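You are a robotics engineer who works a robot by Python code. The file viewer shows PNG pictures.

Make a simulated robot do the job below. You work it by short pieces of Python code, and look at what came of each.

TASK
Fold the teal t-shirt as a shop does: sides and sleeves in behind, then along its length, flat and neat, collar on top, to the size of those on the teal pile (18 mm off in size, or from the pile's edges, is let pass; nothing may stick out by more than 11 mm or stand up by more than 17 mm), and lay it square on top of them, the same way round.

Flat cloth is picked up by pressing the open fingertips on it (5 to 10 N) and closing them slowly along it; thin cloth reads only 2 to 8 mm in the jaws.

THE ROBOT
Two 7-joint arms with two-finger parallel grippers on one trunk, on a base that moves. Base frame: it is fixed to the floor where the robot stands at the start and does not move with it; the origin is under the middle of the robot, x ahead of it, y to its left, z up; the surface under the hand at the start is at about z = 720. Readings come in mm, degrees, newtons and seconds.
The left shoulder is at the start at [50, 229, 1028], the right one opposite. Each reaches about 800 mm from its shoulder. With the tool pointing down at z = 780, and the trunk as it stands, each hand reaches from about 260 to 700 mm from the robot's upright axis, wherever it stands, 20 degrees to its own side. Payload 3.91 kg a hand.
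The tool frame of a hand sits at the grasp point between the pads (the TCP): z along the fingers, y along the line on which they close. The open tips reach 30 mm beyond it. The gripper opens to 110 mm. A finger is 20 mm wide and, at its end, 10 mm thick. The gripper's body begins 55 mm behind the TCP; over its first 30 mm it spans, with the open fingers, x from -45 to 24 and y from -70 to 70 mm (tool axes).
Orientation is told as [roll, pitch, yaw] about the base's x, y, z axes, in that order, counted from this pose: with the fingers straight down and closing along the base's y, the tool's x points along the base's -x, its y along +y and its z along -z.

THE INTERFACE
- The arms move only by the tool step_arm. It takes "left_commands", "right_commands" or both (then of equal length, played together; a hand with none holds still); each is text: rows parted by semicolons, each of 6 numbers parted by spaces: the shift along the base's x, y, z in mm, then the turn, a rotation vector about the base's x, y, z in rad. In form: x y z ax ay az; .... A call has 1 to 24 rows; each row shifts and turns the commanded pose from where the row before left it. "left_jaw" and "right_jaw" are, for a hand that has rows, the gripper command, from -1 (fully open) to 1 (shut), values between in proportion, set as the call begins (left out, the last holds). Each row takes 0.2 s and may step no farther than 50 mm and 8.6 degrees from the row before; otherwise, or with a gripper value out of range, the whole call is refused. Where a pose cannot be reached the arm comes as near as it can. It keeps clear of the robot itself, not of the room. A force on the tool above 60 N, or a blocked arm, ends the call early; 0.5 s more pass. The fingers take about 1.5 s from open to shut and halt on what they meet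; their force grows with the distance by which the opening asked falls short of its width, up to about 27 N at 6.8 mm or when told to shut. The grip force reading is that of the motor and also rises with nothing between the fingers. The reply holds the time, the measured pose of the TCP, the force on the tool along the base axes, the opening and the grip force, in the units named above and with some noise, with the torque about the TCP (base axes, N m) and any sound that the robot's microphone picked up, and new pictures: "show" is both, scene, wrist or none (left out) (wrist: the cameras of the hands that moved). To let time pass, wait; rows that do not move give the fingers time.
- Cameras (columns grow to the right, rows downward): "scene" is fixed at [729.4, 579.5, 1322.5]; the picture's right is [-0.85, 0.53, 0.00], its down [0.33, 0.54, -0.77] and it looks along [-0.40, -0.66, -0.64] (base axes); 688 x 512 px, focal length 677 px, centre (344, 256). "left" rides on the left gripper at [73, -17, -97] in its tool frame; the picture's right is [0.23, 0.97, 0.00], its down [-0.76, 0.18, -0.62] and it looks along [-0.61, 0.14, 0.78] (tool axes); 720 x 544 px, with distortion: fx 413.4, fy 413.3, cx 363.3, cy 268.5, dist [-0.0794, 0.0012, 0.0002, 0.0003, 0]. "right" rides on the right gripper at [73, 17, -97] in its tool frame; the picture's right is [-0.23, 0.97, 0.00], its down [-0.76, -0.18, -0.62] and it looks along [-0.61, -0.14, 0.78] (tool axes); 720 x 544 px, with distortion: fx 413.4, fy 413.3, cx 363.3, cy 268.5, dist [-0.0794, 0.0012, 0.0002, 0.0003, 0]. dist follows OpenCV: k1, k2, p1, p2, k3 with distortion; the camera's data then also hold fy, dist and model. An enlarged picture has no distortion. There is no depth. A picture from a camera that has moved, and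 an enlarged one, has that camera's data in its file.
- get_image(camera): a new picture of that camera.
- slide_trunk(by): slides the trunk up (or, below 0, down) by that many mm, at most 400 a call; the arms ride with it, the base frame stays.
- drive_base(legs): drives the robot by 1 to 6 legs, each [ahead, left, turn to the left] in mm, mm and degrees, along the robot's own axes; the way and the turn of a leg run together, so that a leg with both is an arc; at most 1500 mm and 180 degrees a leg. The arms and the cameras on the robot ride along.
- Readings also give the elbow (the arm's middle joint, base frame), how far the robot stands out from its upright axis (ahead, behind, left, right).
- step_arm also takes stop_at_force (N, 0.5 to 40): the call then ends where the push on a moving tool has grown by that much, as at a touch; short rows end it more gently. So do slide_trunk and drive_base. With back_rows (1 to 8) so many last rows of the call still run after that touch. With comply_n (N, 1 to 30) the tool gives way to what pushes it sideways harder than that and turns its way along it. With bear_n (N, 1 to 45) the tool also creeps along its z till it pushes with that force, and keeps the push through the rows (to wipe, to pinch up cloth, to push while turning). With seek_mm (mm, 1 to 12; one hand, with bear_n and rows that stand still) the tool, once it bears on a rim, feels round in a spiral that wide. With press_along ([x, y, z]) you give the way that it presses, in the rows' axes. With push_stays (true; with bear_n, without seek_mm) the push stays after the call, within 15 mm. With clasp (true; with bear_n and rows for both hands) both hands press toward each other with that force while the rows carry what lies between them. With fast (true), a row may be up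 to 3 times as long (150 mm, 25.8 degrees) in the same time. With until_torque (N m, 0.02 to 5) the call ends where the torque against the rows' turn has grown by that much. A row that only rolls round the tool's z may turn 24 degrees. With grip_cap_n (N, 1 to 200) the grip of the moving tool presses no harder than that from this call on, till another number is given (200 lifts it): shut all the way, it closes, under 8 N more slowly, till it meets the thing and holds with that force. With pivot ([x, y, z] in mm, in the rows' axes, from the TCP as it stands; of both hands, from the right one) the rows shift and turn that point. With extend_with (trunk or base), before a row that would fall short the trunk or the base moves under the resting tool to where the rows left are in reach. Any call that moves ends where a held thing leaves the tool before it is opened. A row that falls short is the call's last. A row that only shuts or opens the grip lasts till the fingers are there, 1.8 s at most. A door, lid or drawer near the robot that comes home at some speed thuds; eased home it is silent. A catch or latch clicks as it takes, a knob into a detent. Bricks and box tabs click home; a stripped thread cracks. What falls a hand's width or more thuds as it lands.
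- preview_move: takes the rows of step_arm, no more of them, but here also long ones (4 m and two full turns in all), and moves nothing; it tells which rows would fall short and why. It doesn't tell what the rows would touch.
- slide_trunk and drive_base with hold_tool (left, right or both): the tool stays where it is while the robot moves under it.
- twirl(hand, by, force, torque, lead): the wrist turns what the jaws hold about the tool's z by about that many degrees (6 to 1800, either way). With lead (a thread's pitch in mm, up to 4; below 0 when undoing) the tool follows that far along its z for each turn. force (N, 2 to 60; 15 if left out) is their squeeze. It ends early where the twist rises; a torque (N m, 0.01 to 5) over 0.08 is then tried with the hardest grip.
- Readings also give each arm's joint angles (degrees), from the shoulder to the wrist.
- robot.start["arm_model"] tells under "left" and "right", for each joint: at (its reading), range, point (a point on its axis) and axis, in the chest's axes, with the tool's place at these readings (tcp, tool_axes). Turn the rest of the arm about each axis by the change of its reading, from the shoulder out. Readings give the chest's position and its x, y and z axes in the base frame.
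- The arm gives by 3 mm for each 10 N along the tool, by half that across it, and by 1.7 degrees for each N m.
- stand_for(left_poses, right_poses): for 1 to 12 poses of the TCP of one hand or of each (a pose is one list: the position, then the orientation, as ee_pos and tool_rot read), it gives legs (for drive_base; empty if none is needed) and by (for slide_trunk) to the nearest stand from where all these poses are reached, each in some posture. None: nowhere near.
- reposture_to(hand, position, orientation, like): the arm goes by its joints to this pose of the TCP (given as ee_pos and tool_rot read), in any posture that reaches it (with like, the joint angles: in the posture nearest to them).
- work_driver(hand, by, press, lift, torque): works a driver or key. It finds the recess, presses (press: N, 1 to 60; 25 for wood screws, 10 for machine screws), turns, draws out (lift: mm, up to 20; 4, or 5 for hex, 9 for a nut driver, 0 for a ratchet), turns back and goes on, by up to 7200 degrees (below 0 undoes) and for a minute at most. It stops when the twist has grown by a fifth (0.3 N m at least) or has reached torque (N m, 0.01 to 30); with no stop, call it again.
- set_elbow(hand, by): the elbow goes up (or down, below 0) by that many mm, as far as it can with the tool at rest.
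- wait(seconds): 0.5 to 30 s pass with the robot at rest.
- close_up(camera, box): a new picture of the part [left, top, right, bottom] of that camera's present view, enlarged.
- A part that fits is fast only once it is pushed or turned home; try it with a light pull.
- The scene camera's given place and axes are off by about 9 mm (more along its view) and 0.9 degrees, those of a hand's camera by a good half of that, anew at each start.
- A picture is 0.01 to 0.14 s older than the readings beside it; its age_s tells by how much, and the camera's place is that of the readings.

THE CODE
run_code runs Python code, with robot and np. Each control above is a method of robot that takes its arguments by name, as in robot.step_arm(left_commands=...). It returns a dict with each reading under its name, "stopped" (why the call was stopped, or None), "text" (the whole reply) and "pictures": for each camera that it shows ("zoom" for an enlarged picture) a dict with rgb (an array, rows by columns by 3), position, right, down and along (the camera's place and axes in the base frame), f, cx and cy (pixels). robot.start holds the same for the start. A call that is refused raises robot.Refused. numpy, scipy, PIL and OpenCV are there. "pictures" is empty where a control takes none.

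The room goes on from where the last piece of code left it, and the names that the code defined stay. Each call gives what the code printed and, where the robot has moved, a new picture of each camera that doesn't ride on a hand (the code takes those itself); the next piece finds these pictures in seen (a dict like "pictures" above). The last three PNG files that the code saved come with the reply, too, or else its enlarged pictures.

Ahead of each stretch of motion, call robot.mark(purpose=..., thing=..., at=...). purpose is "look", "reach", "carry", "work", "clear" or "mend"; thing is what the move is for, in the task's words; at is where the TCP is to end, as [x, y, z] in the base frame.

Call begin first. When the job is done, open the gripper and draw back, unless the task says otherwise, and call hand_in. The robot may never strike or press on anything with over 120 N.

Request:
begin()

```text
The code runs in /workdir/runs/start0.
clock: 0.0
left_ee_pos: [420.7, 295.1, 1029.0]
left_tool_rot: [-0.1, 0.1, -0.3]
left_contact_force: [0.0, 0.0, 0.0]
left_torque: [0.0, 0.0, 0.0]
left_gripper_width: 110.2
left_finger_force: 0.1
left_joint angles: [141.4, 54.1, -122.4, 100.1, -60.5, 96.7, -140.9]
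left_elbow: [179.9, 470.0, 1174.1]
right_ee_pos: [405.8, -83.9, 1021.4]
right_tool_rot: [-0.4, 0.0, 0.2]
right_contact_force: [0.0, 0.0, 0.0]
right_torque: [0.0, 0.0, 0.0]
right_gripper_width: 110.2
right_finger_force: 0.0
right_joint angles: [118.7, 28.5, -91.7, 99.2, -63.2, 97.9, -108.1]
right_elbow: [297.8, -358.9, 1163.0]
trunk travel left (down, up): [-248.0, 255.0]
robot x, y, heading: [-1.1, 1.6, 0.2]
stands out: [470.0, 300.0, 540.0, 420.0]
chest position: [0.1, -0.0, 1028.0]
chest axes: [[1.0, 0.0, 0.0], [0.0, 1.0, 0.0], [0.0, 0.0, 1.0]]
at 0 s; pictures: scene
```

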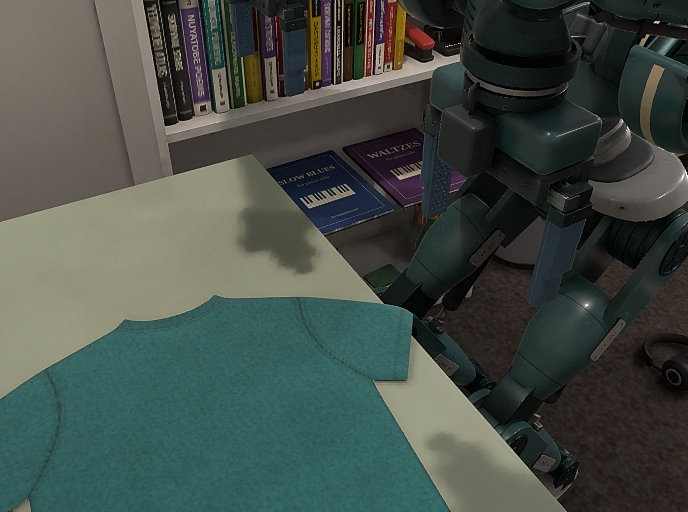

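```python
from PIL import Image
import cv2
print(robot.start.keys())
def save(p,name):
    Image.fromarray(p['rgb']).save(name)
P={}
for c in ['scene','left','right']:
    r=robot.get_image(camera=c)
    p=r['pictures'][c]; P[c]=p
    print(c,{k:v for k,v in p.items() if k!='rgb'})
    save(p,c+'0.png')
print(robot.start['arm_model'])
```

```text
dict_keys(['stopped', 'text', 'clock', 'left_ee_pos', 'left_tool_rot', 'left_contact_force', 'left_torque', 'left_gripper_width', 'left_finger_force', 'left_joint angles', 'left_elbow', 'right_ee_pos', 'right_tool_rot', 'right_contact_force', 'right_torque', 'right_gripper_width', 'right_finger_force', 'right_joint angles', 'right_elbow', 'trunk travel left (down, up)', 'robot x, y, heading', 'stands out', 'chest position', 'chest axes', 'pictures', 'arm_model'])
scene {'position': array([ 729.4,  579.5, 1322.5]), 'right': array([-0.851 ,  0.5252,  0.    ]), 'down': array([ 0.3348,  0.5425, -0.7705]), 'along': array([-0.4046, -0.6556, -0.6375]), 'f': 677.4, 'cx': 344.0, 'cy': 256.0, 'age_s': 0.015}
left {'position': array([ 347.6,  279.3, 1125.9]), 'right': array([-2.202e-01,  9.754e-01, -5.000e-04]), 'down': array([0.7638, 0.1728, 0.6219]), 'along': array([ 0.6067,  0.1366, -0.7831]), 'f': 413.4, 'cx': 363.3, 'cy': 268.5, 'fy': 413.3, 'dist': array([-0.0794,  0.0012,  0.0002,  0.0003,  0.    ]), 'model': 'radial', 'age_s': 0.022}
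right {'position': array([ 333.8,  -67.4, 1118.4]), 'right': array([ 0.226 ,  0.9741, -0.0056]), 'down': array([ 0.7615, -0.173 ,  0.6247]), 'along': array([ 0.6076, -0.1454, -0.7808]), 'f': 413.4, 'cx': 363.3, 'cy': 268.5, 'fy': 413.3, 'dist': array([-0.0794,  0.0012,  0.0002,  0.0003,  0.    ]), 'model': 'radial', 'age_s': 0.038}
{'left': {'at': [141.45, 54.05, -122.4, 100.1, -60.53, 96.71, -140.95], 'range': [[-66.0, 170.0], [-23.0, 147.0], [-147.0, 147.0], [2.0, 144.0], [-164.0, 164.0], [-115.0, 115.0], [-172.0, 172.0]], 'point': [[50.0, 164.6, 0.0], [50.0, 229.0, 0.0], [84.0, 304.3, 42.7], [180.3, 470.0, 146.3], [264.2, 423.8, 167.3], [420.8, 295.3, 191.2], [420.8, 295.2, 136.2]], 'axis': [[0.0, -1.0, 0.0], [-0.7821, 0.0, 0.6232], [-0.3658, -0.8096, -0.4591], [0.39, 0.3146, -0.8654], [-0.7678, 0.6299, -0.117], [0.6344, 0.773, -0.0017], [0.001, 0.0014, 1.0]], 'slides': [False, False, False, False, False, False, False], 'tcp': [420.6, 295.0, 1.2], 'tool_axes': [[-1.0, 0.0057, 0.001], [0.0057, 1.0, -0.0014], [-0.001, -0.0014, -1.0]]}, 'right': {'at': [118.67, 28.46, -91.72, 99.16, -63.25, 97.95, -108.05], 'range': [[-66.0, 170.0], [-23.0, 147.0], [-147.0, 147.0], [2.0, 144.0], [-164.0, 164.0], [-115.0, 115.0], [-172.0, 172.0]], 'point': [[50.0, -164.6, 0.0], [50.0, -229.0, 0.0], [121.7, -273.3, 39.2], [297.8, -359.2, 134.8], [343.6, -275.2, 156.5], [405.6, -82.8, 183.5], [405.6, -83.1, 128.5]], 'axis': [[0.0, -1.0, 0.0], [0.4798, 0.0, -0.8774], [0.7713, -0.4766, 0.4218], [-0.467, 0.0264, 0.8839], [0.3041, 0.9434, 0.1325], [-0.9517, 0.3071, -0.0028], [0.0009, -0.0064, -1.0]], 'slides': [False, False, False, False, False, False, False], 'tcp': [405.7, -84.0, -6.5], 'tool_axes': [[-1.0, -0.0029, -0.0008], [-0.0029, 1.0, -0.0064], [0.0009, -0.0064, -1.0]]}}
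at 0 s; pictures: scene0.png, left0.png, right0.png
```

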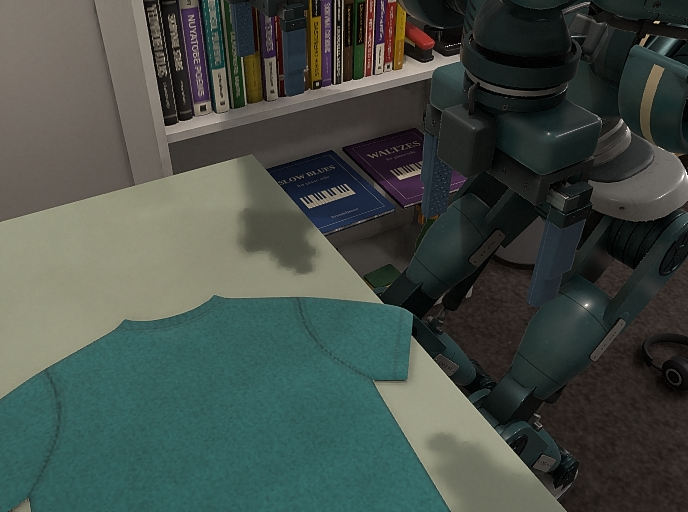

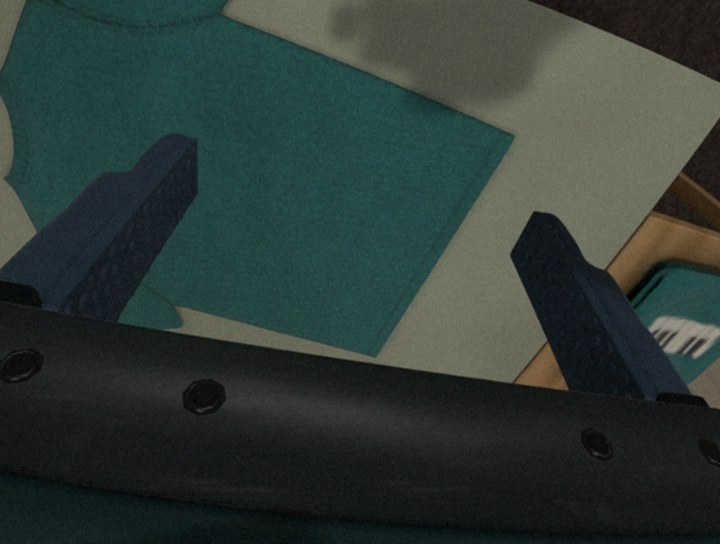

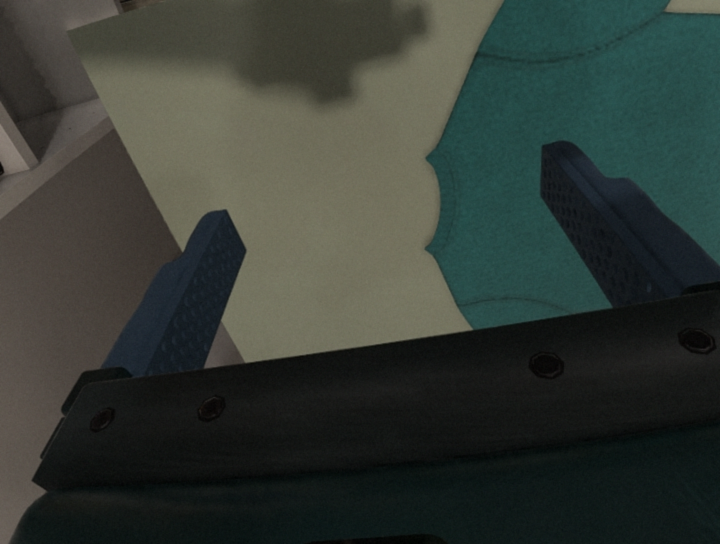

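```python
def proj(p,X):
    X=np.asarray(X,float); d=X-p['position']
    x=d@p['right']; y=d@p['down']; z=d@p['along']
    z=np.where(z>1,z,np.nan)
    x=x/z;y=y/z
    if 'dist' in p and p.get('dist') is not None:
        k1,k2,p1,p2,k3=p['dist']; r2=x*x+y*y
        r2=np.where(r2>2.5,np.nan,r2)
        s=1+k1*r2+k2*r2**2+k3*r2**3
        x,y=x*s+2*p1*x*y+p2*(r2+2*x*x), y*s+p1*(r2+2*y*y)+2*p2*x*y
    return np.stack([p['cx']+p['f']*x,p['cy']+p.get('fy',p['f'])*y],-1)
def ray(p,u,v):
    x=(u-p['cx'])/p['f']; y=(v-p['cy'])/p.get('fy',p['f'])
    if 'dist' in p and p.get('dist') is not None:
        K=np.array([[p['f'],0,p['cx']],[0,p.get('fy',p['f']),p['cy']],[0,0,1.]])
        x,y=cv2.undistortPointsIter(np.array([[[u,v]]],float),K,np.array(p['dist']),None,None,(3,50,1e-9))[0,0]
    d=p['right']*x+p['down']*y+p['along']
    return d/np.linalg.norm(d)
def back(p,u,v,z=720):
    d=ray(p,u,v); return p['position']+d*(z-p['position'][2])/d[2]
def tri(obs):
    A=np.zeros((3,3));b=np.zeros(3)
    for p,u,v in obs:
        d=ray(p,u,v);M=np.eye(3)-np.outer(d,d);A+=M;b+=M@p['position']
    X=np.linalg.solve(A,b)
    return X,[np.round(proj(p,X)-[u,v],1) for p,u,v in obs]
def ortho(p,z=720,xr=(150,950),yr=(-500,900),s=1.0,grid=100,gain=1.0):
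    # up=+x, left=+y
    xs=np.arange(xr[1],xr[0],-1/s); ys=np.arange(yr[1],yr[0],-1/s)
    X,Y=np.meshgrid(xs,ys,indexing='ij')
    uv=proj(p,np.stack([X,Y,np.full_like(X,z)],-1))
    uv=np.nan_to_num(uv,nan=-99).astype(np.float32)
    im=cv2.remap(p['rgb'],uv[...,0],uv[...,1],cv2.INTER_CUBIC)
    im=np.clip(im.astype(float)*gain,0,255).astype(np.uint8).copy()
    if grid:
        ov=im.copy()
        for x in range(int(np.ceil(xr[0]/grid))*grid,int(xr[1]),grid):
            r=int(round((xr[1]-x)*s)); cv2.line(ov,(0,r),(im.shape[1],r),(255,255,0),1); cv2.putText(im,str(x),(2,r-2),0,0.4,(255,255,0),1);cv2.putText(ov,str(x),(2,r-2),0,0.4,(255,255,0),1)
        for y in range(int(np.ceil(yr[0]/grid))*grid,int(yr[1]),grid):
            c=int(round((yr[1]-y)*s)); cv2.line(ov,(c,0),(c,im.shape[0]),(255,255,0),1); cv2.putText(im,str(y),(c+2,12),0,0.4,(255,255,0),1);cv2.putText(ov,str(y),(c+2,12),0,0.4,(255,255,0),1)
        im=cv2.addWeighted(im,0.7,ov,0.3,0)
    return im
for c in P:
    Image.fromarray(ortho(P[c],s=0.9,xr=(150,1050),gain=1.5)).save('o_'+c+'.png')
```

```text
at 0 s; pictures: o_scene.png, o_left.png, o_right.png
```

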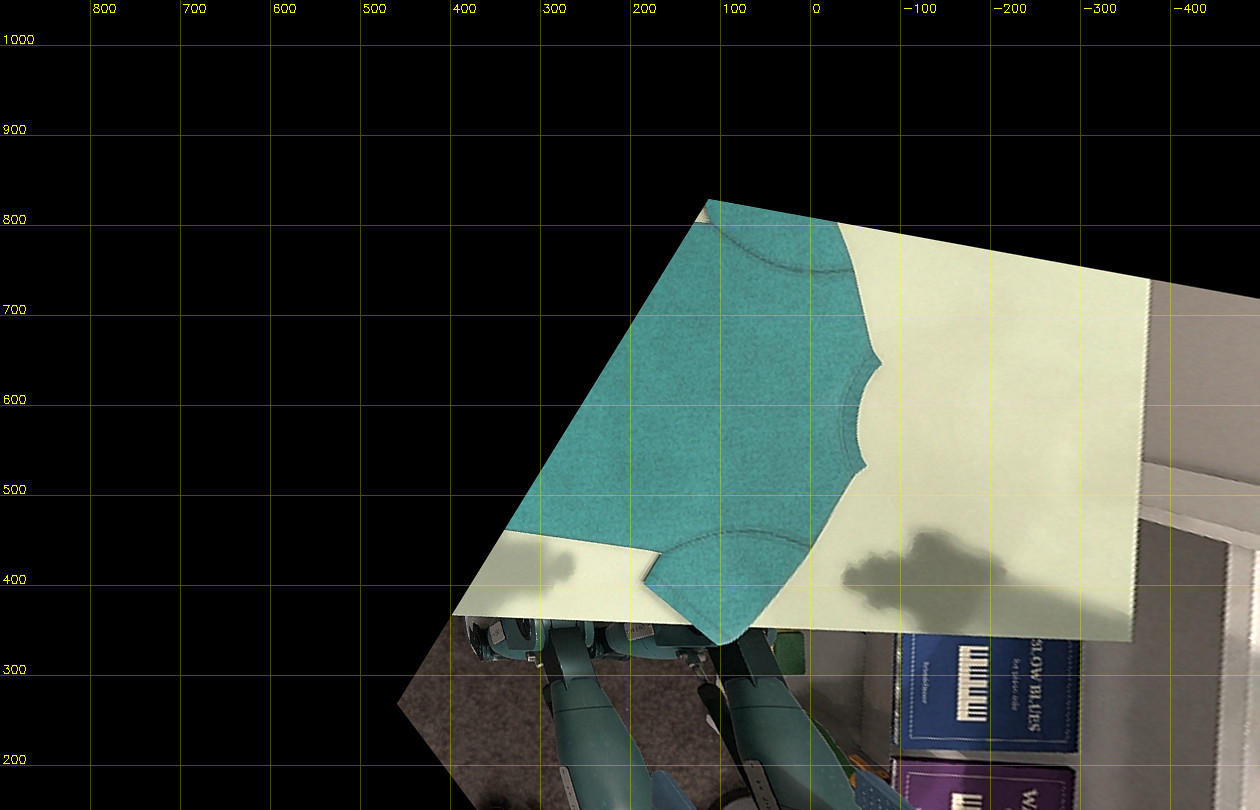

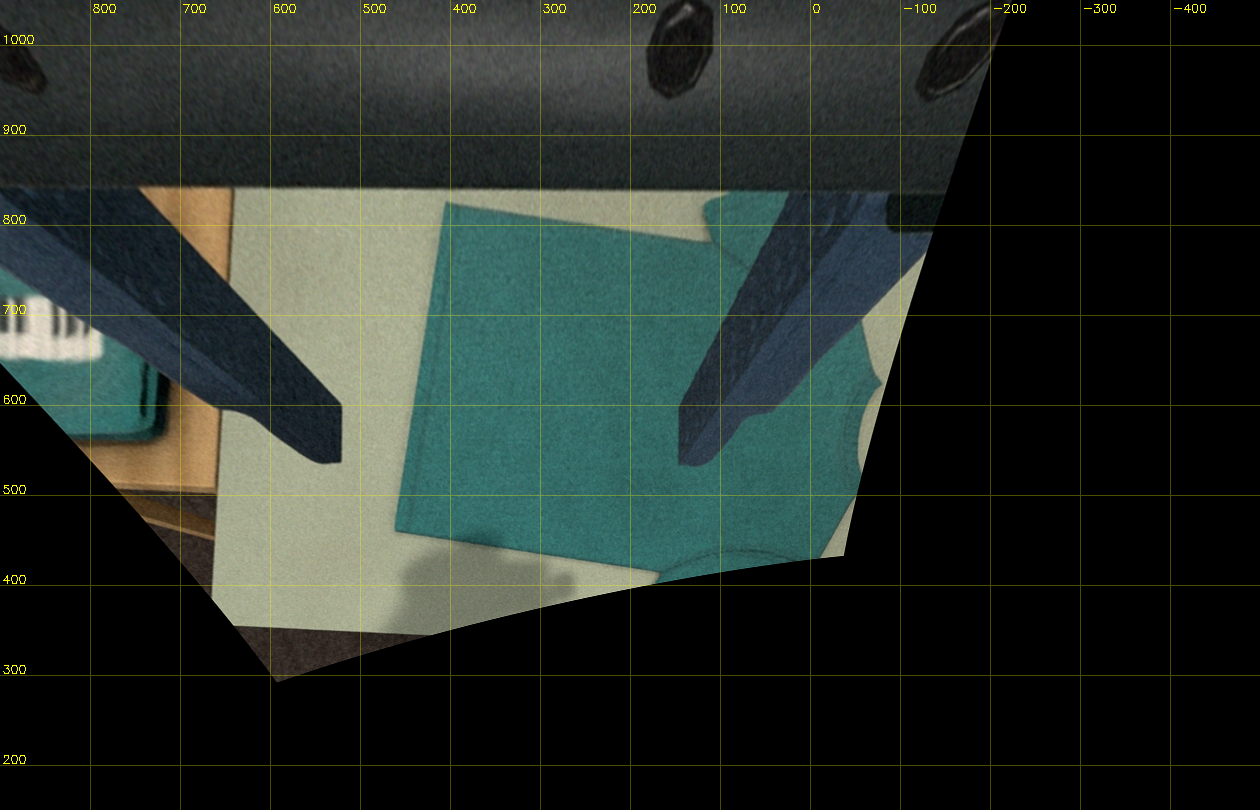

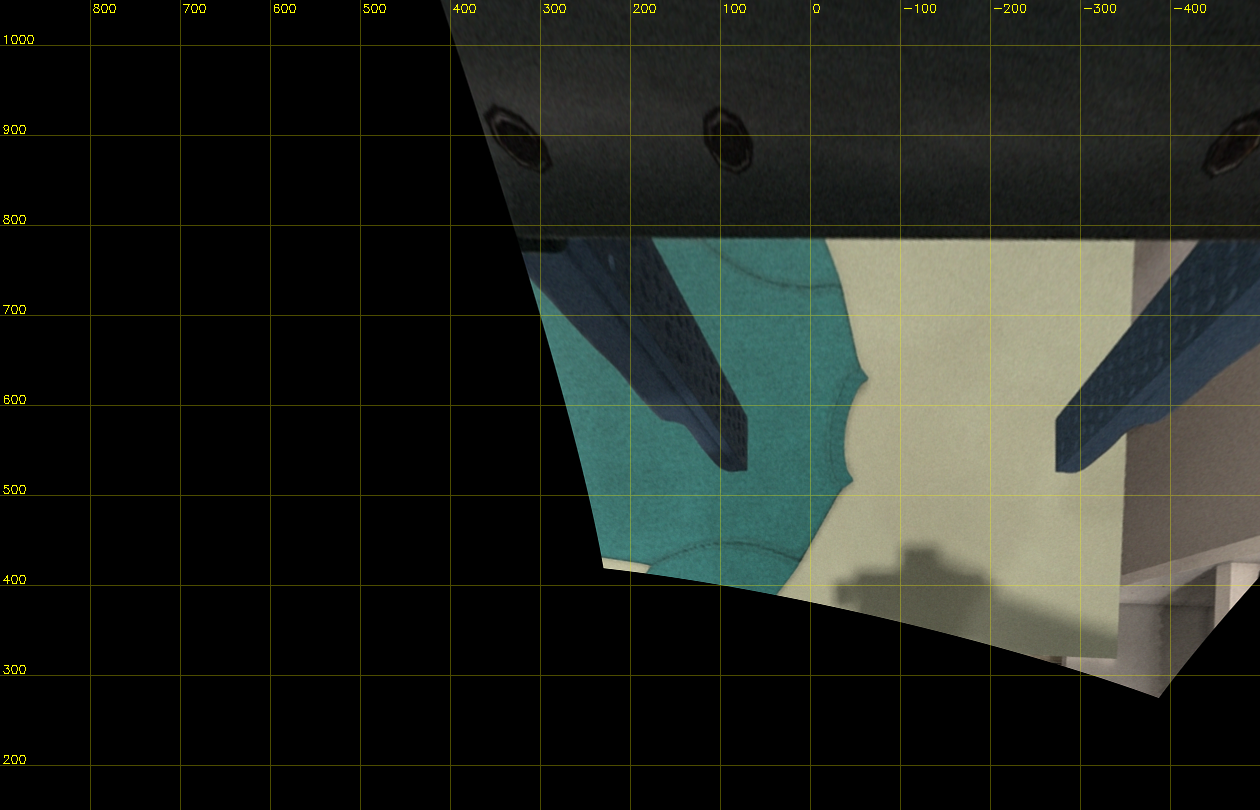

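```python
def zoom(cam,box,name,gain=1.0):
    r=robot.close_up(camera=cam,box=box); p=r['pictures']['zoom']
    Image.fromarray(np.clip(p['rgb']*float(gain),0,255).astype(np.uint8)).save(name); return p
z1=zoom('left',[500,170,720,420],'z1.png',1.6)
z2=zoom('scene',[60,260,440,420],'z2.png',1.3)
z3=zoom('left',[0,0,540,400],'z3.png',1.8)
print({k:v for k,v in z1.items() if k!='rgb'},z1['rgb'].shape)
```

```text
{'position': array([ 347.6,  279.3, 1125.9]), 'right': array([-2.202e-01,  9.754e-01, -5.000e-04]), 'down': array([0.7638, 0.1728, 0.6219]), 'along': array([ 0.6067,  0.1366, -0.7831]), 'f': 833.3, 'cx': -123.9, 'cy': 214.2, 'age_s': 0.022} (546, 720, 3)
at 0 s; pictures: z1.png, z2.png, z3.png
```

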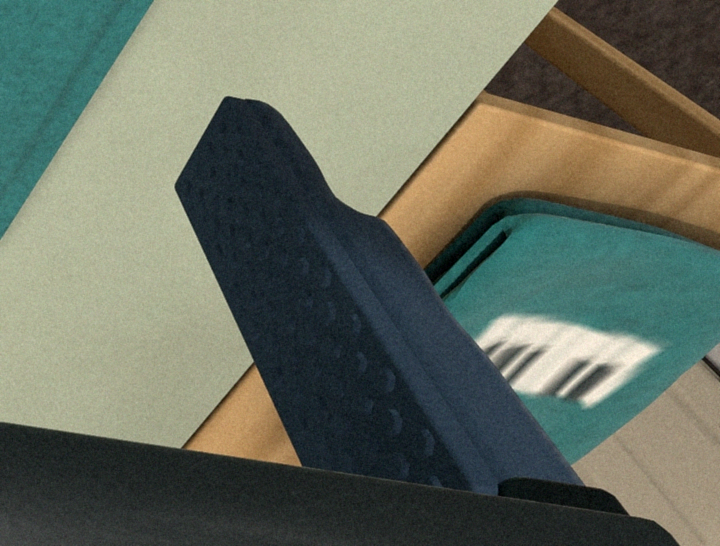

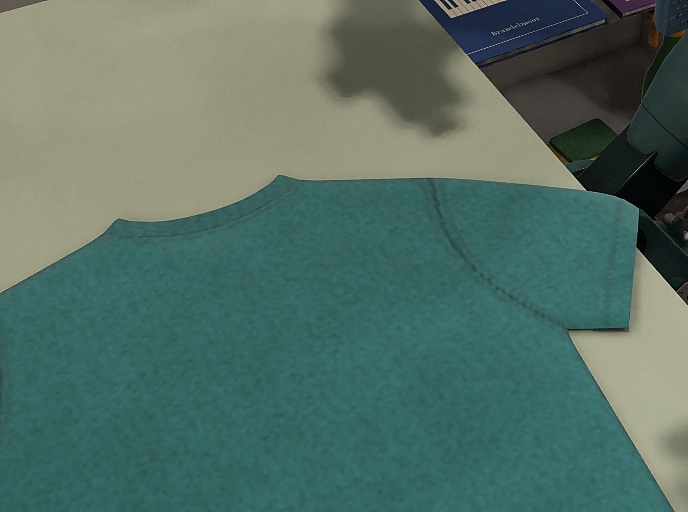

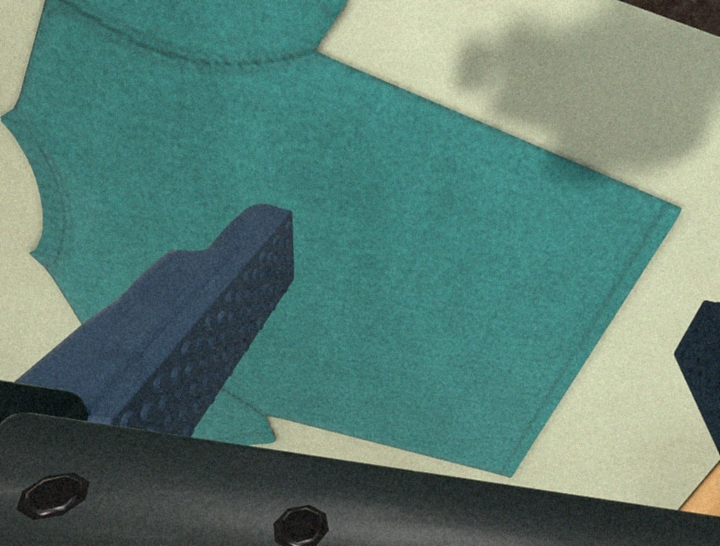

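```python
from scipy.spatial.transform import Rotation as Rot
R0=np.diag([-1.,1,-1])
def Rof(rpy): return Rot.from_euler('xyz',rpy,degrees=True)
S=dict(robot.start)
CMD={h:[np.array(S[h+'_ee_pos'],float),Rof(S[h+'_tool_rot'])] for h in ['left','right']}
def rowsfrom(p,R,wps):
    out=[]
    for q,Q in wps:
        q=np.array(q,float); 
        if not isinstance(Q,Rot): Q=Rof(Q)
        d=q-p; rv=(Q*R.inv()).as_rotvec()
        out.append(' '.join('%.2f'%a for a in d)+' '+' '.join('%.5f'%a for a in rv)); p,R=q,Q
    return '; '.join(out)
def line(p,R,q,Q,n,ease=True):
    if not isinstance(Q,Rot): Q=Rof(Q)
    if not isinstance(R,Rot): R=Rof(R)
    p=np.array(p,float);q=np.array(q,float); rv=(Q*R.inv()).as_rotvec(); out=[]
    for i in range(1,n+1):
        t=i/n
        if ease: t=0.5*t+0.5*(3*t*t-2*t**3)
        out.append((p+(q-p)*t,Rot.from_rotvec(rv*t)*R))
    return out
w=line(*CMD['left'],[440,580,1020],[0,0,25],9)
print(robot.preview_move(left_commands=rowsfrom(*CMD['left'],w))['text'])
```

```text
every row is in reach
at 0 s; pictures: scene
```

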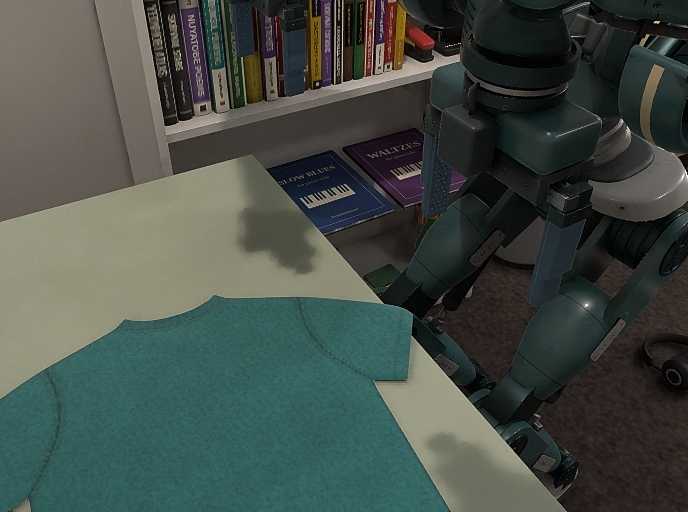

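```python
LAST={}
def brief(r):
    s='t=%.1f stopped=%s'%(r['clock'],r['stopped'])
    for h in ['left','right']:
        if h+'_ee_pos' in r:
            s+='\n %s pos %s rot %s F %s w %.1f gf %.1f'%(h,np.round(r[h+'_ee_pos'],1),np.round(r[h+'_tool_rot'],1),np.round(r[h+'_contact_force'],1),r[h+'_gripper_width'],r[h+'_finger_force'])
    print(s)
def go(left=None,right=None,lj=None,rj=None,verbose=True,**kw):
    a={}
    if left is not None: a['left_commands']=rowsfrom(*CMD['left'],left)
    if right is not None: a['right_commands']=rowsfrom(*CMD['right'],right)
    if lj is not None: a['left_jaw']=lj
    if rj is not None: a['right_jaw']=rj
    r=robot.step_arm(**a,**kw)
    for h,w in [('left',left),('right',right)]:
        if w is not None:
            Q=w[-1][1]; CMD[h]=[np.array(w[-1][0],float),Q if isinstance(Q,Rot) else Rof(Q)]
    LAST.update(r)
    if verbose: brief(r)
    return r
def prev(left=None,right=None):
    a={}
    if left is not None: a['left_commands']=rowsfrom(*CMD['left'],left)
    if right is not None: a['right_commands']=rowsfrom(*CMD['right'],right)
    return robot.preview_move(**a)['text']
def pic(c,name=None,gain=1.5):
    p=robot.get_image(camera=c)['pictures'][c]
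    if name: Image.fromarray(np.clip(p['rgb']*float(gain),0,255).astype(np.uint8)).save(name)
    return p
w=line(*CMD['left'],[440,630,1020],[0,0,22],10)
print(prev(w))
robot.mark(purpose='look',thing='teal pile',at=[440,630,1020])
r=go(w); print(r['text'])
L1=pic('left','l1.png')
```

```text
left hand would fall short: row 9, 10 (row 9: joint 7 at its end (1 is at the shoulder); short by 27.0 mm and 2.0 degrees; another posture of the arm reaches the last pose; with extend_with the robot looks for a place from which the rows are in reach)
t=2.3 stopped=None
 left pos [ 436.4  582.1 1021.9] rot [-0.3  0.  18.9] F [0.  0.1 0.1] w 110.2 gf 0.1
 right pos [ 405.6  -84.1 1021.4] rot [-0.4 -0.1  0.2] F [0.2 0.1 0.1] w 110.2 gf 0.1
clock: 2.3
left_ee_pos: [436.4, 582.1, 1021.9]
left_tool_rot: [-0.3, 0.0, 18.9]
left_contact_force: [0.0, 0.1, 0.1]
left_torque: [0.0, 0.0, -0.01]
left_gripper_width: 110.2
left_finger_force: 0.1
left_joint angles: [127.2, 66.8, -109.5, 56.9, -86.1, 110.2, -172.8]
left_elbow: [165.0, 505.9, 1106.0]
left hand out of reach, approached as far as the arm can: row 9 (row 9: joint 7 at its end (1 is at the shoulder); short by 27.0 mm and 2.0 degrees)
right_ee_pos: [405.6, -84.1, 1021.4]
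right_tool_rot: [-0.4, -0.1, 0.2]
right_contact_force: [0.2, 0.1, 0.1]
right_torque: [-0.01, 0.03, -0.01]
right_gripper_width: 110.2
right_finger_force: 0.1
right_joint angles: [118.7, 28.5, -91.7, 99.1, -63.2, 98.0, -108.1]
right_elbow: [297.9, -358.9, 1161.9]
left joints allow a turn about the tool's z of: [0.0, -340.0]
trunk travel left (down, up): [-248.0, 255.0]
robot x, y, heading: [-1.1, 1.6, 0.2]
stands out: [480.0, 300.0, 660.0, 420.0]
chest position: [-0.2, -0.4, 1027.3]
chest axes: [[1.0, 0.0, 0.0002], [0.0, 1.0, 0.0003], [-0.0002, -0.0003, 1.0]]
at 2 s; pictures: scene, l1.png
```

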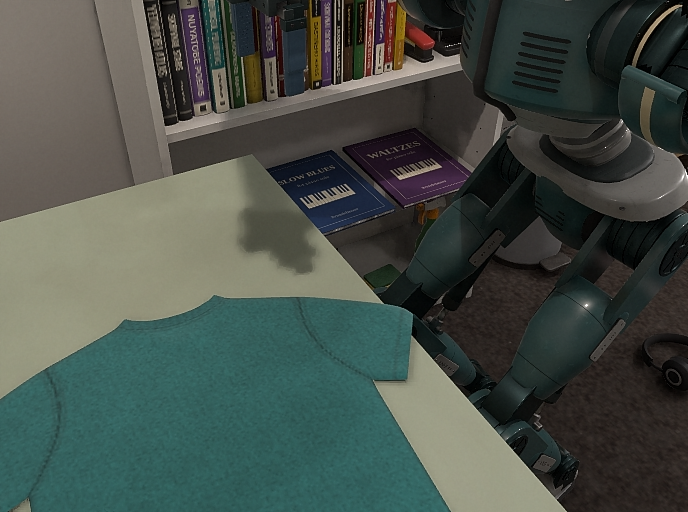

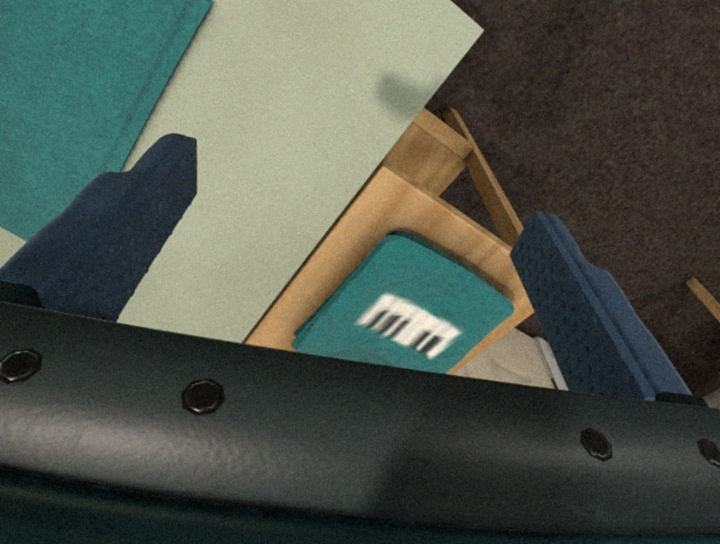

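```python
def sync(h=None):
    for k in ([h] if h else ['left','right']):
        CMD[k]=[np.array(LAST[k+'_ee_pos'],float),Rof(LAST[k+'_tool_rot'])]
sync('left')
z4=zoom('left',[270,200,560,400],'z4.png',1.6)
z5=zoom('left',[200,60,720,420],'z5.png',1.8)
im=Image.open('z1.png'); 
```

```text
at 2 s; pictures: z4.png, z5.png
```

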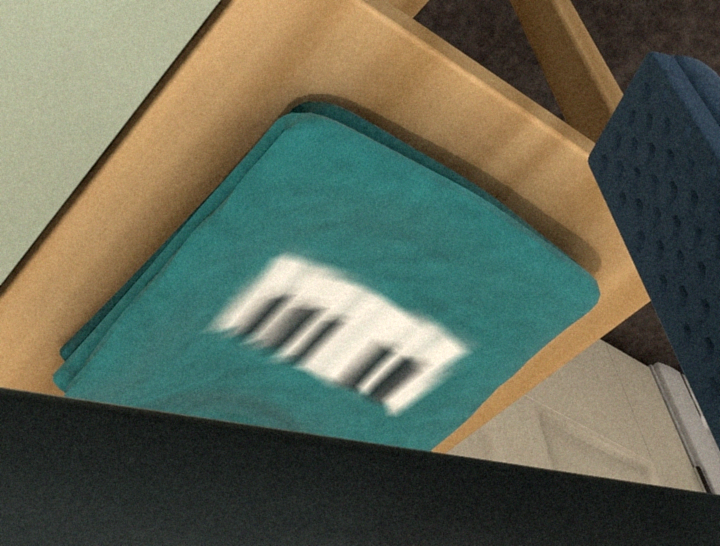

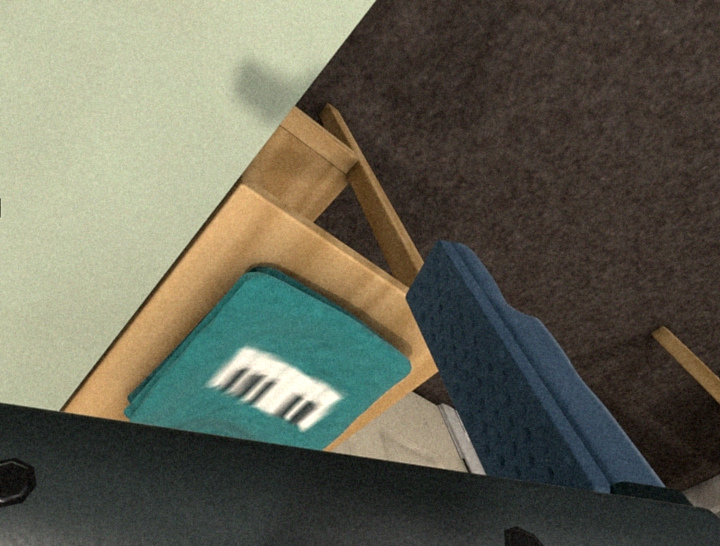

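```python
for o in [[(z1,507,315),(z4,283,254)],[(z1,663,347),(z4,471,350)],[(z1,585,406),(z4,393,414)],[(z1,510,214),(z4,290,113)],[(z1,483,93),(z5,243,181)]]:
    print(tri(o))
# table corners
print(back(L1,484,30), back(P['left'],514,136), back(P['left'],376,357), back(L1,213,2))
```

```text
(array([615.84005767, 724.55982491, 776.3899576 ]), [array([-1.8,  7.2]), array([ 4.4, -8.6])])
(array([619.90333424, 839.21764788, 775.29748106]), [array([-1.8,  7.1]), array([ 4.1, -8.1])])
(array([681.8025211 , 838.62840182, 772.7803308 ]), [array([-0.9,  6.6]), array([ 3.3, -7.7])])
(array([557.65739297, 690.45514214, 761.36624971]), [array([-3.3,  8.7]), array([  6.1, -10.4])])
(array([504.8906295 , 651.77900983, 731.42237372]), [array([-4.9,  9.9]), array([ 3.9, -6.3])])
[363.59901153 658.75181802 720.        ] [460.79673535 461.38663335 720.        ] [825.11439373 406.66682088 720.        ] [466.66091912 450.77435769 720.        ]
at 2 s; pictures: none, as the robot has not moved
```

```python
Image.fromarray(ortho(z4,z=772,xr=(480,860),yr=(600,1000),s=2,grid=50,gain=1.6)).save('a.png')
Image.fromarray(ortho(z1,z=772,xr=(480,860),yr=(600,1000),s=2,grid=50,gain=1.6)).save('b.png')
Image.fromarray(ortho(L1,z=725,xr=(200,900),yr=(200,1400),s=1,grid=100,gain=1.6)).save('c.png')
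```

```text
at 2 s; pictures: a.png, b.png, c.png
```

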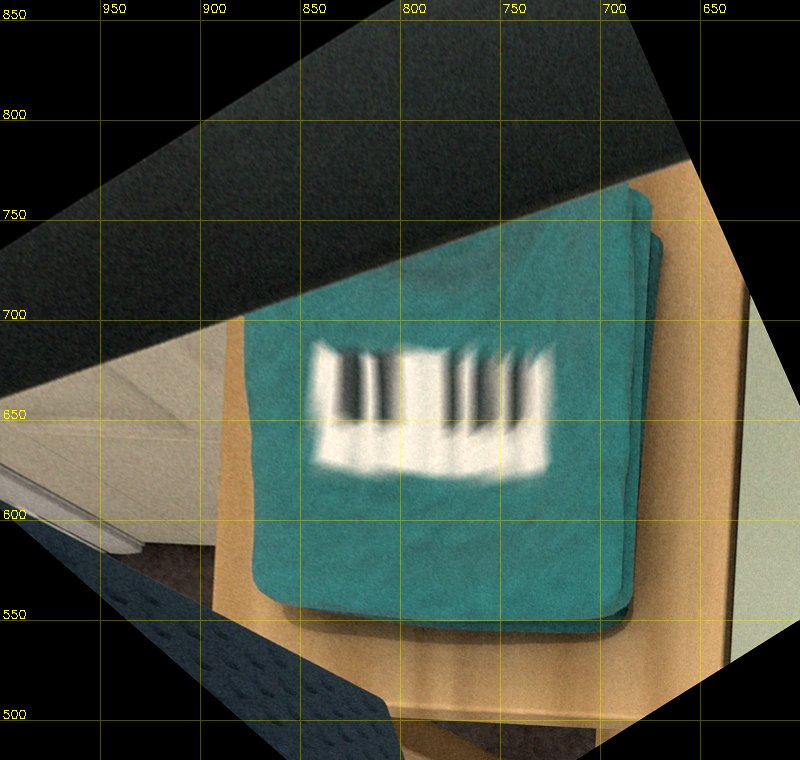

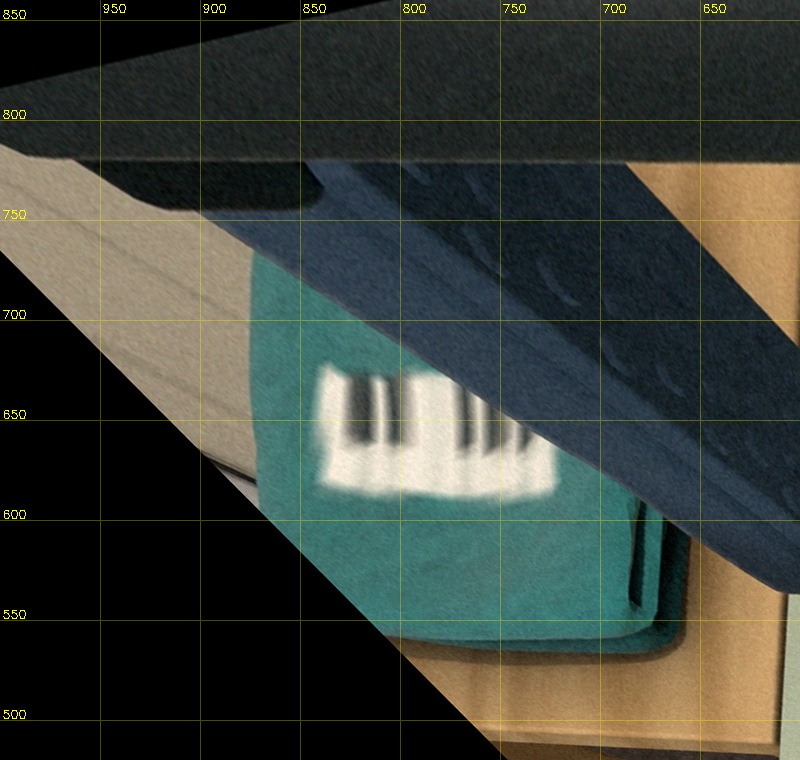

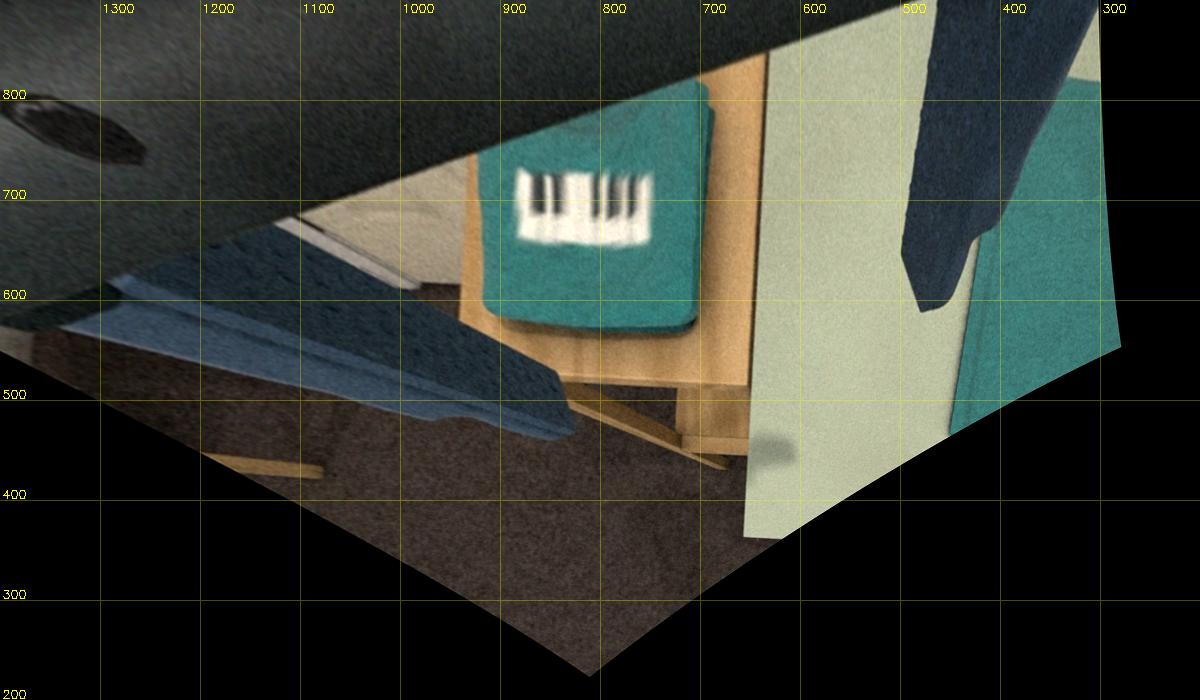

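```python
z6=zoom('scene',[330,80,688,512],'z6.png',2.2)
sc=P['scene']
def backy(p,u,v,y):
    d=ray(p,u,v); return p['position']+d*(y-p['position'][1])/d[1]
for u,v in [(450,350),(540,455),(565,480)]:
    print('floor',back(sc,u,v,60))
for nm,u,v,y in [('Lknee',500,380,110),('Lthigh',540,300,110),('pelvis',512,140,0),('chest',465,60,0),('Rknee',385,292,-110)]:
    print(nm,backy(sc,u,v,y))
print(robot.stand_for(left_poses=[[800,390,748,0,0,0],[470,440,748,0,0,0]],right_poses=[[840,30,748,0,0,0],[350,100,748,0,0,0]]))
```

```text
floor [-103.83239954 -265.3151544    60.        ]
floor [-78.03206356  76.3598818   60.        ]
floor [-79.25535968 148.14767316  60.        ]
Lknee [147.79622385 110.         482.87591729]
Lthigh [ 98.83978441 110.         633.33828452]
pelvis [ 98.59043049   0.         848.62642414]
chest [202.52730172   0.         988.25669455]
Rknee [ 221.45476734 -110.          536.2739032 ]
{'stopped': None, 'text': 'legs: None\nby: None', 'legs': None, 'by': None, 'pictures': {}}
at 2 s; pictures: scene, z6.png
```

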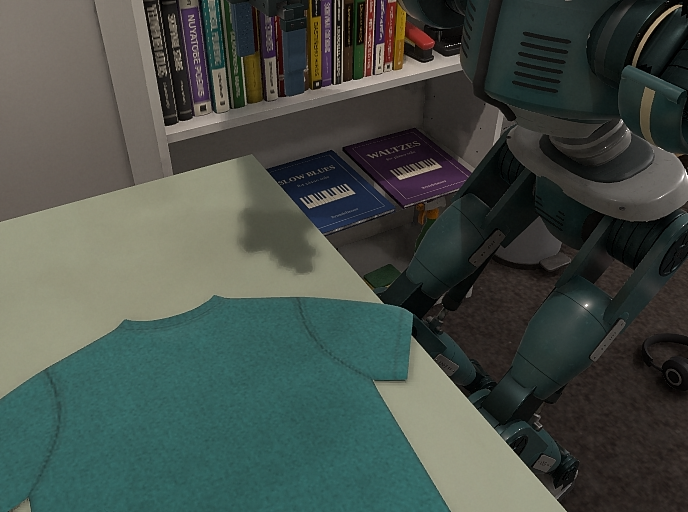

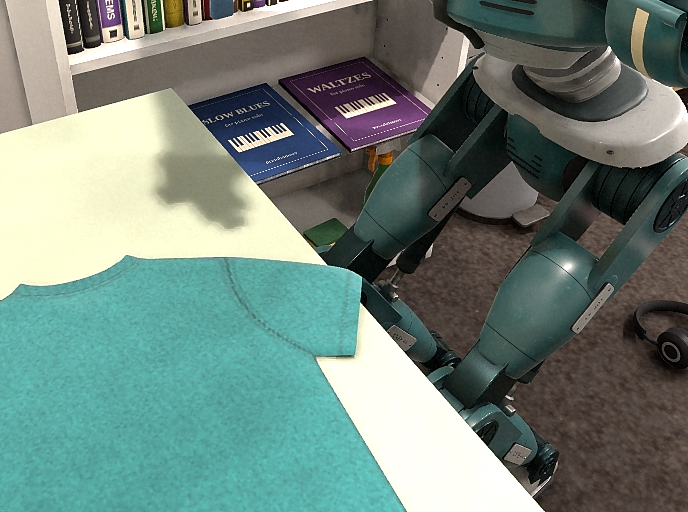

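```python
from scipy.optimize import least_squares
def sym(p,a,b):
    f=lambda X: np.r_[proj(p,X)-a,proj(p,X*[1,-1,1])-b]
    s=least_squares(f,[100,100,500.]); return np.round(s.x),np.round(s.fun)
print('knee top',sym(z6,[492,360],[366,258]))
print('thigh top',sym(z6,[548,238],[425,142]))
print('knee',sym(z6,[452,385],[330,262]))
print('headphones',back(sc,670,365,10),back(sc,645,350,10),'lampbase',back(sc,520,255,20))
AM=robot.start['arm_model']
def fk(h,q):
    m=AM[h]; R=np.eye(3); t=np.zeros(3); el=None
    for i in range(7):
        a=np.array(m['axis'][i]);a=a/np.linalg.norm(a); p=np.array(m['point'][i])
        if i==3: el=R@p+t
        Ri=Rot.from_rotvec(a*np.radians(q[i]-m['at'][i])).as_matrix()
        t=t+R@(p-Ri@p); R=R@Ri
    T=np.array(m['tool_axes']).T
    return R@np.array(m['tcp'])+t, R@T, el
print(fk('left',LAST['left_joint angles']))
def ik(h,pos,rpy,base=(0,0,0),cz=1028,q0=None,w=0.02):
    Rb=Rot.from_euler('z',base[2],degrees=True).as_matrix()
    Q=rpy if isinstance(rpy,Rot) else Rof(rpy)
    p=Rb.T@(np.array(pos,float)-[base[0],base[1],cz]); Rt=Rb.T@Q.as_matrix()@R0
    rg=np.array(AM[h]['range']); q0=np.array(AM[h]['at'] if q0 is None else q0,float); q0=np.clip(q0,rg[:,0]+1,rg[:,1]-1)
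    def f(q):
        a,B,_=fk(h,q); return np.r_[a-p,200*Rot.from_matrix(B@Rt.T).as_rotvec(),w*(q-q0)]
    s=least_squares(f,q0,bounds=(rg[:,0],rg[:,1]))
    el=Rb@fk(h,s.x)[2]+[base[0],base[1],cz]
    return np.round(s.x),round(float(np.linalg.norm(s.fun[:6])),1),np.round(el)
for bx in [100,150]:
  for pit in [0,-20,-35,-50]:
    print(bx,pit,ik('right',[865,18,745],[0,pit,-8.6],(bx,230,0)),ik('left',[812,395,745],[0,pit,-8.6],(bx,230,0)))
```

```text
knee top (array([124., 131., 470.]), array([-5.,  5.,  5., -5.]))
thigh top (array([ 54., 120., 659.]), array([ 1., -1., -1.,  1.]))
knee (array([196., 138., 482.]), array([-1.,  1.,  1., -1.]))
headphones [-581.01822646   35.60755399   10.        ] [-568.74918412  -32.21259118   10.        ] lampbase [-552.29623427 -484.71778462   20.        ]
(array([436.47013215, 582.27522047,  -5.99342573]), array([[-9.46487184e-01, -3.22786406e-01,  1.92805674e-03],
       [-3.22793215e-01,  9.46474919e-01, -5.00008751e-03],
       [-2.02909287e-04, -5.34917682e-03, -9.99987121e-01]]), array([165.09409154, 506.45225827,  78.97132308]))
100 0 (array([  82.,    2.,  -97.,    8.,  -85.,   66., -166.]), 81.2, array([457.,   8., 982.])) (array([  82.,    2.,  -95.,   16.,  -90.,   72., -172.]), 46.1, array([457., 448., 984.]))
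100 -20 (array([  81.,    1., -105.,    8.,  -83.,   53., -163.]), 37.7, array([456.,  13., 973.])) (array([  82.,    5., -101.,   20.,  -84.,   58., -172.]), 1.3, array([457., 464., 981.]))
100 -35 (array([  79.,    1., -110.,    8.,  -84.,   42., -158.]), 8.4, array([453.,  17., 963.])) (array([  91.,   15., -126.,   49.,  -85.,   33., -146.]), 0.0, array([ 454.,  524., 1022.]))
100 -50 (array([  83.,   11., -120.,   34., -116.,   30., -115.]), 0.0, array([454., -41., 979.])) (array([  84.,   24., -113.,   62., -133.,   28., -113.]), 0.0, array([439., 567., 991.]))
150 0 (array([  82.,    2., -103.,    8.,  -79.,   72., -166.]), 44.3, array([507.,   9., 982.])) (array([  82.,    3.,  -94.,   19.,  -89.,   79., -172.]), 10.6, array([507., 456., 983.]))
150 -20 (array([  82.,    4., -107.,   15.,  -82.,   59., -159.]), 0.2, array([507.,  -4., 981.])) (array([  94.,   17., -124.,   55.,  -77.,   48., -151.]), 0.0, array([ 501.,  534., 1037.]))
150 -35 (array([  87.,   18., -115.,   49., -104.,   44., -126.]), 0.0, array([ 499.,  -80., 1004.])) (array([  95.,   24., -124.,   70., -106.,   35., -126.]), 0.0, array([ 490.,  570., 1040.]))
150 -50 (array([  84.,   24., -113.,   61., -139.,   41.,  -98.]), 0.0, array([ 489., -107.,  989.])) (array([  83.,   32., -110.,   79., -146.,   37., -104.]), 0.0, array([470., 607., 989.]))
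at 2 s; pictures: none, as the robot has not moved
```

```python
def crops(items,name,half=16,sc_=6,gain=1.8,cols=6):
    tiles=[]
    for lab,p,u,v in items:
        u=int(round(u));v=int(round(v))
        M=np.array([[sc_,0,(half-u)*sc_],[0,sc_,(half-v)*sc_]],float)
        t=cv2.warpAffine(p['rgb'],M,(2*half*sc_,2*half*sc_),flags=cv2.INTER_CUBIC)
        t=np.clip(t*float(gain),0,255).astype(np.uint8)
        c=half*sc_
        for k in range(-15,16,5):
            cv2.line(t,(c+k*sc_,0),(c+k*sc_,6),(255,255,0),1);cv2.line(t,(0,c+k*sc_),(6,c+k*sc_),(255,255,0),1)
        cv2.drawMarker(t,(c,c),(255,0,0),cv2.MARKER_CROSS,10,1)
        cv2.putText(t,'%s %d,%d'%(lab,u,v),(8,2*c-6),0,0.4,(255,255,0),1)
        tiles.append(np.pad(t,((2,2),(2,2),(0,0))))
    while len(tiles)%cols: tiles.append(np.zeros_like(tiles[0]))
    Image.fromarray(np.vstack([np.hstack(tiles[i:i+cols]) for i in range(0,len(tiles),cols)])).save(name)
l0=P['left'];r0=P['right']
items=[('s neckN',sc,215,295),('s neckF',sc,125,319),('s pitN',sc,373,379),('s pitF',sc,30,497),('s tabR',sc,253,154),('s cuffN',sc,408,379),
('r neckN',r0,425,158),('r neckF',r0,424,249),('r pitN',r0,666,12),('r tabR',r0,68,32),('s seamN',sc,297,297),('r seamN',r0,476,53),
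('z3 neckN',z3,2,118),('z3 neckF',z3,29,252),('z3 pitN',z3,318,50),('z3 pitF',z3,268,416),('z3 hemN',z3,681,209),('z3 hemF',z3,513,476),
('L1 hemN',L1,213,2),('L1 tabL',L1,484,30),('z3 cuffF',z3,276,440),('s seamF',sc,46,368),('r seamF',r0,457,303),('s tipN',sc,413,314),
('l tipA',l0,197,139),('l tipA2',l0,197,195),('l tipB',l0,533,212),('l tipB2',l0,511,255),('r tipA',r0,226,210),('r tipA2',r0,246,250),('r tipB',r0,542,146),('r tipB2',r0,541,195),
('s Ltip',sc,535,304),('s Ltip2',sc,430,216),('s Rtip',sc,295,92),('s Rtip2',sc,245,55)]
crops(items,'a.png')
```

```text
at 2 s; pictures: a.png
```

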